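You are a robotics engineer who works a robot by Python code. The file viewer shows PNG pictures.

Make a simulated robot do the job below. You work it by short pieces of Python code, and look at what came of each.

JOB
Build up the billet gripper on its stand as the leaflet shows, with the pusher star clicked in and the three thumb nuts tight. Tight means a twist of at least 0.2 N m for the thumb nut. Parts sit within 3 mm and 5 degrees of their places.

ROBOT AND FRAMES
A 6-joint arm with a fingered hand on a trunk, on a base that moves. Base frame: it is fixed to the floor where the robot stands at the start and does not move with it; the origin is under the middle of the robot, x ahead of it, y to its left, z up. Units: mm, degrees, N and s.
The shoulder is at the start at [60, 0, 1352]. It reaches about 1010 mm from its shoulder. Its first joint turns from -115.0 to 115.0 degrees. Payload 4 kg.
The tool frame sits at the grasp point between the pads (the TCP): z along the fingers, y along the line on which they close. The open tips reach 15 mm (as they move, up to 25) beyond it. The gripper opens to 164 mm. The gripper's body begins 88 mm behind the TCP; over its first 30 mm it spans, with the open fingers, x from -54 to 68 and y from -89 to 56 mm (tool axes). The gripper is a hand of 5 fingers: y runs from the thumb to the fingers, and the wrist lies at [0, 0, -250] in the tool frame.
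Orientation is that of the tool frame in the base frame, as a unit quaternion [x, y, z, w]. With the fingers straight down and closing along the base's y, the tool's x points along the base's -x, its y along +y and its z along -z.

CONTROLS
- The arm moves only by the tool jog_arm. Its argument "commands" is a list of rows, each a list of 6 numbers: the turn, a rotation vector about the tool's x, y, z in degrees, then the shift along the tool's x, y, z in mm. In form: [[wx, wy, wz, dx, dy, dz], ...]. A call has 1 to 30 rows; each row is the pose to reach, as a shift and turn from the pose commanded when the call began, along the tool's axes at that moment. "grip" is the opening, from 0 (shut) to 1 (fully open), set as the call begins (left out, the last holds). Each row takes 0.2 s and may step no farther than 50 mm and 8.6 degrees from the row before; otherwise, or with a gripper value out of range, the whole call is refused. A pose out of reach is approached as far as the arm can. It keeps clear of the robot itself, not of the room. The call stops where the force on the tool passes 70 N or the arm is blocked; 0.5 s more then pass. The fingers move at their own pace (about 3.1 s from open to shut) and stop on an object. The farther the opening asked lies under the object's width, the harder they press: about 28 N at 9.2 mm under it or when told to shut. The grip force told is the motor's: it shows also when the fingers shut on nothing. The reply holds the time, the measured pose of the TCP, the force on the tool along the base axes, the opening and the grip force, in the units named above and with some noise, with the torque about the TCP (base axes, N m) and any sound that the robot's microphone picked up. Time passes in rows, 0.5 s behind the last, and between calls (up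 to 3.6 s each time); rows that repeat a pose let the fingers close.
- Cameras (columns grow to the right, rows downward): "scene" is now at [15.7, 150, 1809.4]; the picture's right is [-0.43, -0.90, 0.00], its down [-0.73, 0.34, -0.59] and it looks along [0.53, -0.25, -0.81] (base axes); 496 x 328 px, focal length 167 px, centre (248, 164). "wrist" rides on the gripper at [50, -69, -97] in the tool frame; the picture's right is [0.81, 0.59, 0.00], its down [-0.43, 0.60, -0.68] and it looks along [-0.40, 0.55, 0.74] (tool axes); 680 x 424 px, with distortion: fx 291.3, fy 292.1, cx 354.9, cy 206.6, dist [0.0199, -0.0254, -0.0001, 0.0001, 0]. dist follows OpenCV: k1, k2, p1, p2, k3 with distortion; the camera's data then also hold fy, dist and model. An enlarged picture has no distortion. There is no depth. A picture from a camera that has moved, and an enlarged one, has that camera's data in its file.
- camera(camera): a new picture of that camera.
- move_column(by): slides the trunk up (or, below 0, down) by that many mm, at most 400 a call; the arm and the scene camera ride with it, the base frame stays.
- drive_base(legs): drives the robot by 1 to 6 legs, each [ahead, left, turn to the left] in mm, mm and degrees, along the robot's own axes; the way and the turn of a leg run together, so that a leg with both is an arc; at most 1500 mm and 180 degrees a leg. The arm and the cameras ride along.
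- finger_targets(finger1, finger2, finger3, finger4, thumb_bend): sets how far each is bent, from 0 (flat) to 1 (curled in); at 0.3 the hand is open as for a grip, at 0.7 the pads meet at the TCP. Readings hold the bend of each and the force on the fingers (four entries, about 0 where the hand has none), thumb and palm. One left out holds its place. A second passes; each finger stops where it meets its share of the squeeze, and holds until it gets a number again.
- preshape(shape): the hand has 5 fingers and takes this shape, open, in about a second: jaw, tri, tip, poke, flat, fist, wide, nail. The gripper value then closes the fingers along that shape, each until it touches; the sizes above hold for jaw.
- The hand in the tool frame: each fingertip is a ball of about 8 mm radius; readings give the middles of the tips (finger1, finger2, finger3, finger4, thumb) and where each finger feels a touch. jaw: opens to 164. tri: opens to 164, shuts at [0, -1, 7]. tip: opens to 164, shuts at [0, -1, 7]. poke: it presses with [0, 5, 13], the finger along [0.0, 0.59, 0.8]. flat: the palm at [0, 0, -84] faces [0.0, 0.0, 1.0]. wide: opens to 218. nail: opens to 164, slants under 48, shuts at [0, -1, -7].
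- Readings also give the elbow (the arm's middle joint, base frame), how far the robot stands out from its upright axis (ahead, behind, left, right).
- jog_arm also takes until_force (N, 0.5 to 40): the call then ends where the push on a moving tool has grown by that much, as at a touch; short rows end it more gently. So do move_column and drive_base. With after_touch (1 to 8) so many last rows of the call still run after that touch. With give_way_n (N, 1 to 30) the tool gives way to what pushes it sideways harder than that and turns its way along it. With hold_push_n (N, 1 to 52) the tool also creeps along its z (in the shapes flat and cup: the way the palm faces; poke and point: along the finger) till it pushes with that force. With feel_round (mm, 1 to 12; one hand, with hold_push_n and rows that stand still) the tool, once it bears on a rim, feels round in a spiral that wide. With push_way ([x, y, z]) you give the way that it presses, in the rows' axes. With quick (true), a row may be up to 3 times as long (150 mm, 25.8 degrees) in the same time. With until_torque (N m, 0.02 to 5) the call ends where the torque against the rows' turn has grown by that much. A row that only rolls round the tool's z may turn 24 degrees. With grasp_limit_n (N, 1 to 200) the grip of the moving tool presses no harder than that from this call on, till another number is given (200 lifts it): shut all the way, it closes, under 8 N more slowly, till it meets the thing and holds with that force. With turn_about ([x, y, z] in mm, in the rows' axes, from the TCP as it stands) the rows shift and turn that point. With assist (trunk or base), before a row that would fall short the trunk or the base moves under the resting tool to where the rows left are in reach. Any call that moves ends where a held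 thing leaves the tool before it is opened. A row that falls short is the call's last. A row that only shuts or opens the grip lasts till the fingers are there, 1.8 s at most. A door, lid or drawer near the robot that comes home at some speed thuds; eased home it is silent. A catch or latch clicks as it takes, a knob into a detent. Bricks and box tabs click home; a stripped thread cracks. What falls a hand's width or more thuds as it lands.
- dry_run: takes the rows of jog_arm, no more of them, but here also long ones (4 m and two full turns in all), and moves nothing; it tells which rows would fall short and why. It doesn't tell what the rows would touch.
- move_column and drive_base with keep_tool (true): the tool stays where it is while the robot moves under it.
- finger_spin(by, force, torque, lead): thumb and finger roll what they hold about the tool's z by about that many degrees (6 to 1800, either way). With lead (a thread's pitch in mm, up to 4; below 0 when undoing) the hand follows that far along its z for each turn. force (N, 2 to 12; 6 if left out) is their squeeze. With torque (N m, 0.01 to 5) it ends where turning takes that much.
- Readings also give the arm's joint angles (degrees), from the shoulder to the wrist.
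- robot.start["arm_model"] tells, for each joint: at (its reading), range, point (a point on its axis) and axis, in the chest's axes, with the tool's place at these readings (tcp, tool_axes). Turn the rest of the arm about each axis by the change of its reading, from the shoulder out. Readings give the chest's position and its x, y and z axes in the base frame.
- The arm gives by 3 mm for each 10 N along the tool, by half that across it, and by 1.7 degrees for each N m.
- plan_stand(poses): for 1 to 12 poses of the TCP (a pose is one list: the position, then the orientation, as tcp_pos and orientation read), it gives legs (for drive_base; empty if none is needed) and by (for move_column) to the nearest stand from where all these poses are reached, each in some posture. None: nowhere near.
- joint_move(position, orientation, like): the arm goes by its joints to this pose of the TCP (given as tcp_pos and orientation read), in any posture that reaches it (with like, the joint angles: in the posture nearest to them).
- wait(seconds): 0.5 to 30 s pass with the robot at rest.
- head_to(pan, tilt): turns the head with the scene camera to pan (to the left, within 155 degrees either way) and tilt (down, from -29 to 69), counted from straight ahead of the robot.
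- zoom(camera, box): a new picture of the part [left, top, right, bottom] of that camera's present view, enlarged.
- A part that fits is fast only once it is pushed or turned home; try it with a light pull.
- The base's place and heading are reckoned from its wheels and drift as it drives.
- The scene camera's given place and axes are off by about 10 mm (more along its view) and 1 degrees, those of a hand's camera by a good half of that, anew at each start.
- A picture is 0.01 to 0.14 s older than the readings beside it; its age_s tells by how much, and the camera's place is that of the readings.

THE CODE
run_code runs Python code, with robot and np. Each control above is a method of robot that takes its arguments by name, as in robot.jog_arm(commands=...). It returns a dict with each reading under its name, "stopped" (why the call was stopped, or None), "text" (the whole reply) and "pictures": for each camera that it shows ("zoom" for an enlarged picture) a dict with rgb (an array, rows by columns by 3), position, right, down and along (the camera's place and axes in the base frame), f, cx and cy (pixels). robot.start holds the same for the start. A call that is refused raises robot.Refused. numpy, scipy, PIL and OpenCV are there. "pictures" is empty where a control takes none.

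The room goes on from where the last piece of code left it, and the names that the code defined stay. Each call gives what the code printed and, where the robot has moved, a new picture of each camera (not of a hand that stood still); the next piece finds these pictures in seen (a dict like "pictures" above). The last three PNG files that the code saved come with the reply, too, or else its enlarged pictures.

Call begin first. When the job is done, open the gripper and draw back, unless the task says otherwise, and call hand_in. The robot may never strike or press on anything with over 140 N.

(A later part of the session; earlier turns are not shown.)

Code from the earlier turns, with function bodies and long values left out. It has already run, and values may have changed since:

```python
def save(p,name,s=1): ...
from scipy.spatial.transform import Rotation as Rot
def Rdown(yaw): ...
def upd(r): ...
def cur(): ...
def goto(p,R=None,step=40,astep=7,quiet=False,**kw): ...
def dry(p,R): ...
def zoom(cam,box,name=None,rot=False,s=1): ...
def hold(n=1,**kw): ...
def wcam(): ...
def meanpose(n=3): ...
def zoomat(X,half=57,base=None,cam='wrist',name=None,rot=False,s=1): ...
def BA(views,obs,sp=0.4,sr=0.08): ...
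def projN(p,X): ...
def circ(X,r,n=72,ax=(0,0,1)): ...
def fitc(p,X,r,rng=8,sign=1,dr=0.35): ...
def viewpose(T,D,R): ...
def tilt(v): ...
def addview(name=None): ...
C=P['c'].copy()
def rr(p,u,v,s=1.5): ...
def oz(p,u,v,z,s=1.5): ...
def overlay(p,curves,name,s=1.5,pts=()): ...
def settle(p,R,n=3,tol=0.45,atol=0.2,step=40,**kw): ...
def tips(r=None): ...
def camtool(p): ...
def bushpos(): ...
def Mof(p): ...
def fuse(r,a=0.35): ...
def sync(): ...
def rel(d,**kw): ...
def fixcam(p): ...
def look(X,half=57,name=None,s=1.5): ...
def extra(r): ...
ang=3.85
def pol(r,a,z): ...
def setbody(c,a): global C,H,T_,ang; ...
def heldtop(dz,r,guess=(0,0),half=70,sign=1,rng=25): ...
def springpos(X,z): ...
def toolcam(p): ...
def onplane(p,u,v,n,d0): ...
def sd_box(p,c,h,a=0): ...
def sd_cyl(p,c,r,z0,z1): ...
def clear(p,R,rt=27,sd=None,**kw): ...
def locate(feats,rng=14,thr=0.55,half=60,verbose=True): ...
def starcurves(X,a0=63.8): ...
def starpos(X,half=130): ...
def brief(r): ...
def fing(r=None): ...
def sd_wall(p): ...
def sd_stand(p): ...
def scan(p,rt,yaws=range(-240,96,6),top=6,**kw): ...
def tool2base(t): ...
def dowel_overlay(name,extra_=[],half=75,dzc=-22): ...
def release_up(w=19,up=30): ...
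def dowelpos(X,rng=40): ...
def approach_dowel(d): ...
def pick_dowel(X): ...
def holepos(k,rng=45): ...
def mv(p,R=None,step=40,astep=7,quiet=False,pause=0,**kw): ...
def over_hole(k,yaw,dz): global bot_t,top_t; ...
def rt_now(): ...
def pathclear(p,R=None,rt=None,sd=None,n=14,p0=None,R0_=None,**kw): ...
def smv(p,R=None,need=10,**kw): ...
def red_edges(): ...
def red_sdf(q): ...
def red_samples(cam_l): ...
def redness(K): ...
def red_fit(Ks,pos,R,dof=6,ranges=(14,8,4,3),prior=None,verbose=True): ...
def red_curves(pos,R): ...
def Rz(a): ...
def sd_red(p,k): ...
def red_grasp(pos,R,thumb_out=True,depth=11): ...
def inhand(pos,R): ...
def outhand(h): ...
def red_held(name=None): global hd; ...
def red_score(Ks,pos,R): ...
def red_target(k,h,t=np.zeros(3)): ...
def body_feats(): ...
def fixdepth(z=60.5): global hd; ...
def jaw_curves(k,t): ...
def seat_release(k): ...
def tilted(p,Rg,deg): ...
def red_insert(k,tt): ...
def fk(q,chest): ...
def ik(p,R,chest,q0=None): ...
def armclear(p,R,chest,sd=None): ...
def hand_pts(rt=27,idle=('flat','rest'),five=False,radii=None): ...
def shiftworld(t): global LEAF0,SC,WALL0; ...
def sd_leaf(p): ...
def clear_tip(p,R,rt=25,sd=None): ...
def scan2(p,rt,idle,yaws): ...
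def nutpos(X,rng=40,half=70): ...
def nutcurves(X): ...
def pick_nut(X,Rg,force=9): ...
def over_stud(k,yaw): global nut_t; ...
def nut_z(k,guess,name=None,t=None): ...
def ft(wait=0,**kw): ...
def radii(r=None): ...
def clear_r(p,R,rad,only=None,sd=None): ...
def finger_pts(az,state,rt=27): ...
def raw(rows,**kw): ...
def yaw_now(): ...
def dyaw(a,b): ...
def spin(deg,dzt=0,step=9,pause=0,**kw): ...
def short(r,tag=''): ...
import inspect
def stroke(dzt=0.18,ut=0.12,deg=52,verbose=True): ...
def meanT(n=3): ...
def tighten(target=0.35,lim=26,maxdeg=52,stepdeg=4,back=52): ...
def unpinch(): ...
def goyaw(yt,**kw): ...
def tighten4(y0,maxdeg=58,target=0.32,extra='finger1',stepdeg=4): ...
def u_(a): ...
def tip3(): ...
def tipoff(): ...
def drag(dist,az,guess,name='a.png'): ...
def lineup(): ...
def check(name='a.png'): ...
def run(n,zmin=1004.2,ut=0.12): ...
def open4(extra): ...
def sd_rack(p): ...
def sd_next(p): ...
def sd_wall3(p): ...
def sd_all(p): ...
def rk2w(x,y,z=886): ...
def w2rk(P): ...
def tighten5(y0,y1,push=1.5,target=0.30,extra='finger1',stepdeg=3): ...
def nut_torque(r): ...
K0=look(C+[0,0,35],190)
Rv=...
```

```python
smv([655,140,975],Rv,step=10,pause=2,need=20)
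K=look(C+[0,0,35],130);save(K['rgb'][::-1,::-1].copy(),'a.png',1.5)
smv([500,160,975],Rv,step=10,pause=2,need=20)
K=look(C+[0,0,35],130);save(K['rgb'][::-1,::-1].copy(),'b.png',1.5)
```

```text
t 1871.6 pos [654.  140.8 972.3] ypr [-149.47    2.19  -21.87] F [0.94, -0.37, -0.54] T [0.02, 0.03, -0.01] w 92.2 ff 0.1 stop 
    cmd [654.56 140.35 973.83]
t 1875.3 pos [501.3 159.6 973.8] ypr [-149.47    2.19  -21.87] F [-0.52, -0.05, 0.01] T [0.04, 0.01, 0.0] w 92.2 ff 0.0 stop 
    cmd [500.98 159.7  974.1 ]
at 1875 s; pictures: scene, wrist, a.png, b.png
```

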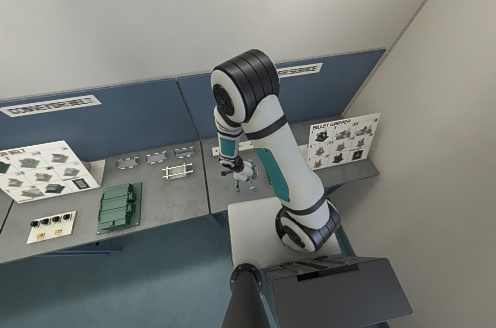

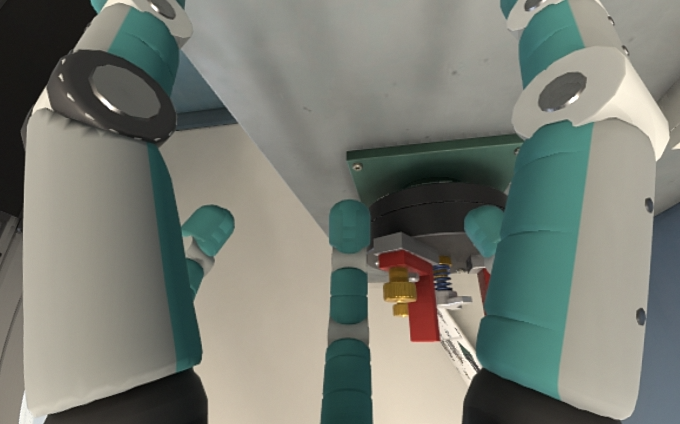

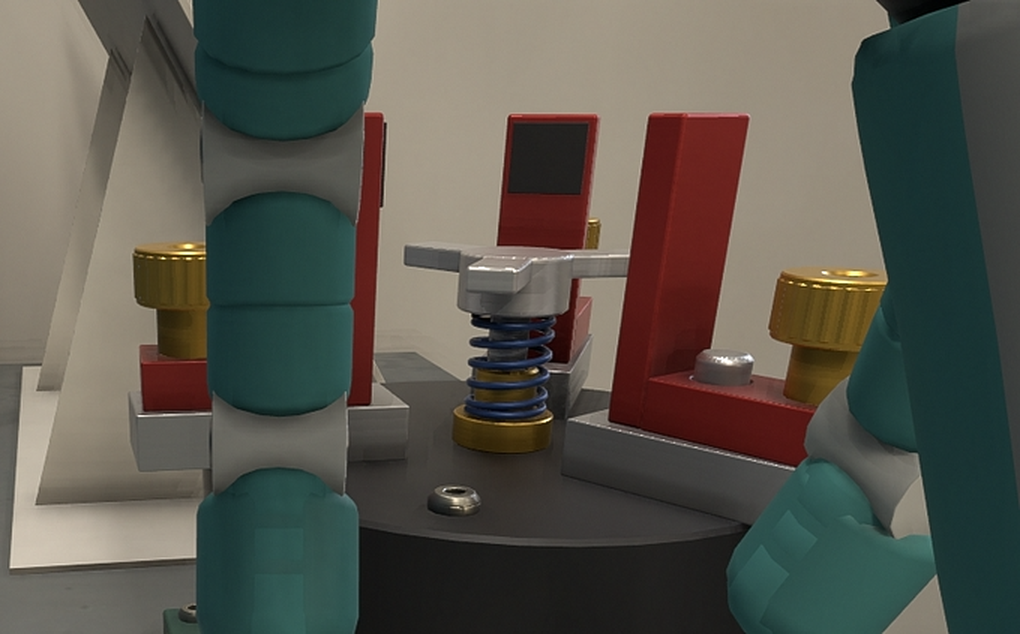

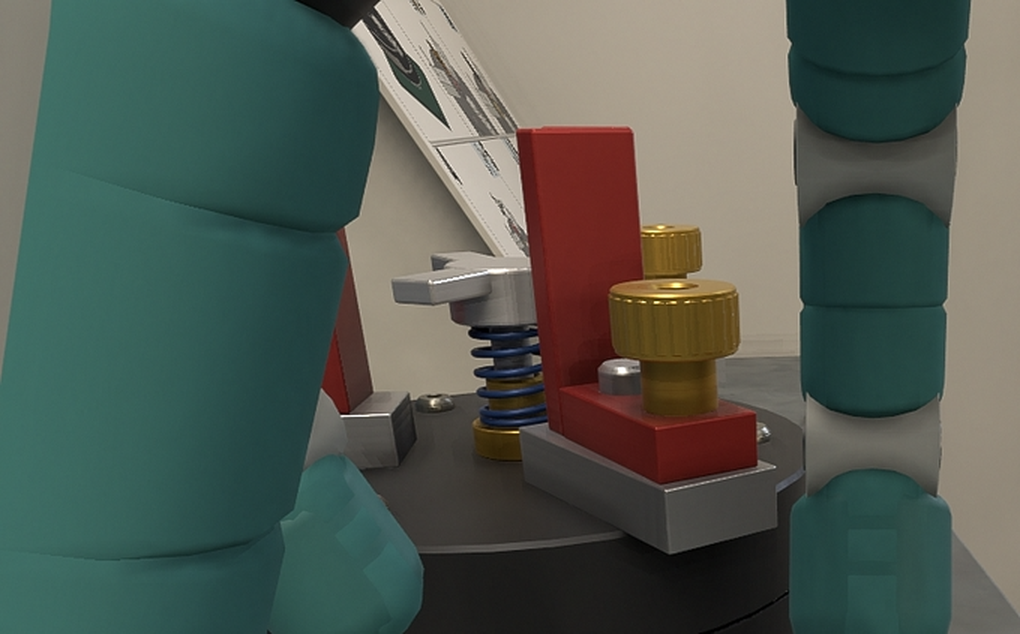

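```python
smv([520,230,1060],Rdown(-140),step=15,astep=5,quiet=True)
smv([560,300,1130],Rdown(-100),step=20,astep=6,quiet=True)
r=upd(robot.preshape(shape='jaw')); r=hold(3,grip=1.0); print(r['grip_width'],r['tcp_pos'],r['force'])
z=zoom('scene',[250,125,320,195],name='a.png',s=2)
z=zoom('scene',[0,90,400,260],name='b.png',s=2)
```

```text
163.8 [559.8, 299.5, 1130.7] [-0.5, -0.3, -0.2]
at 1881 s; pictures: scene, wrist, a.png, b.png
```

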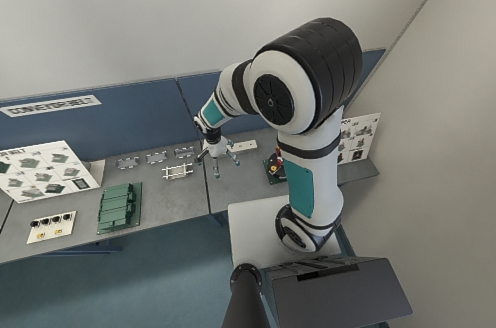

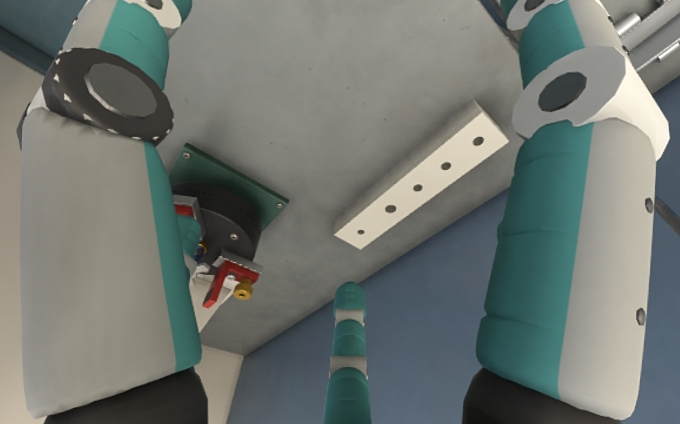

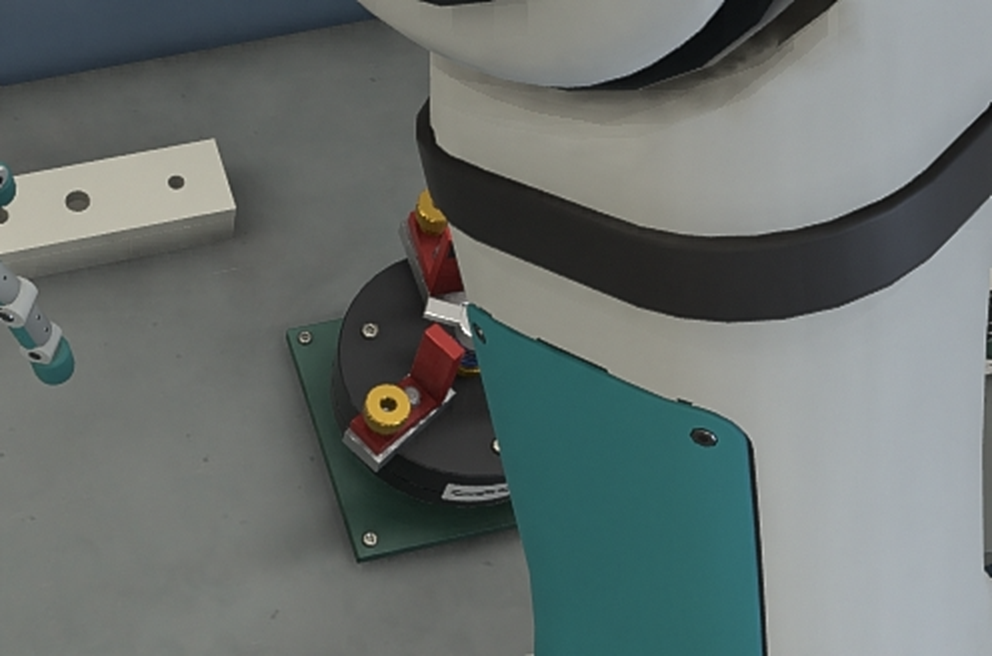

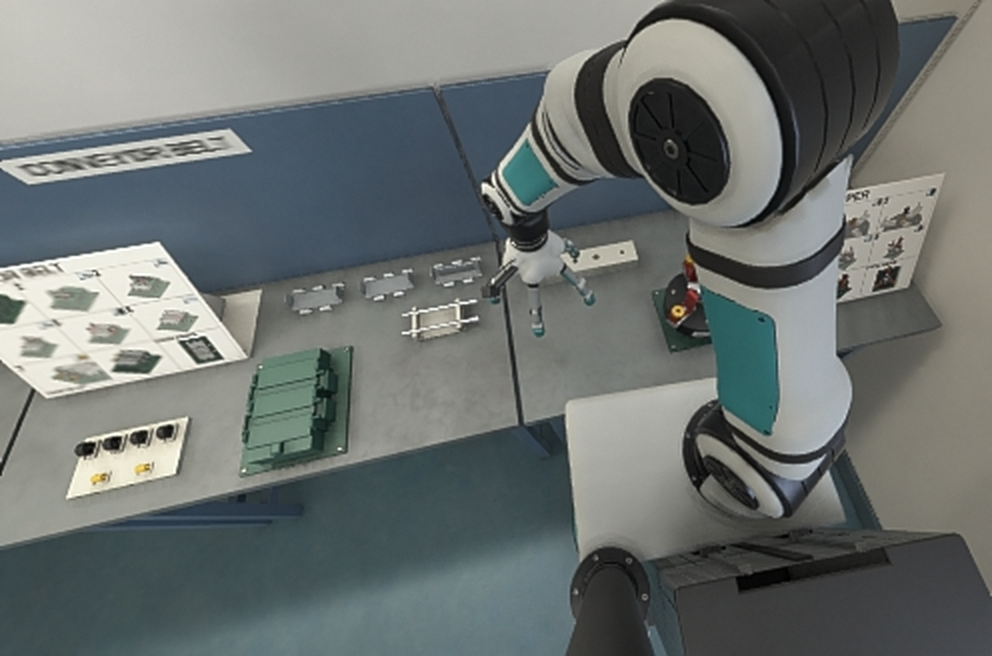

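Request:
hand_in()

```text
Handed in.
```

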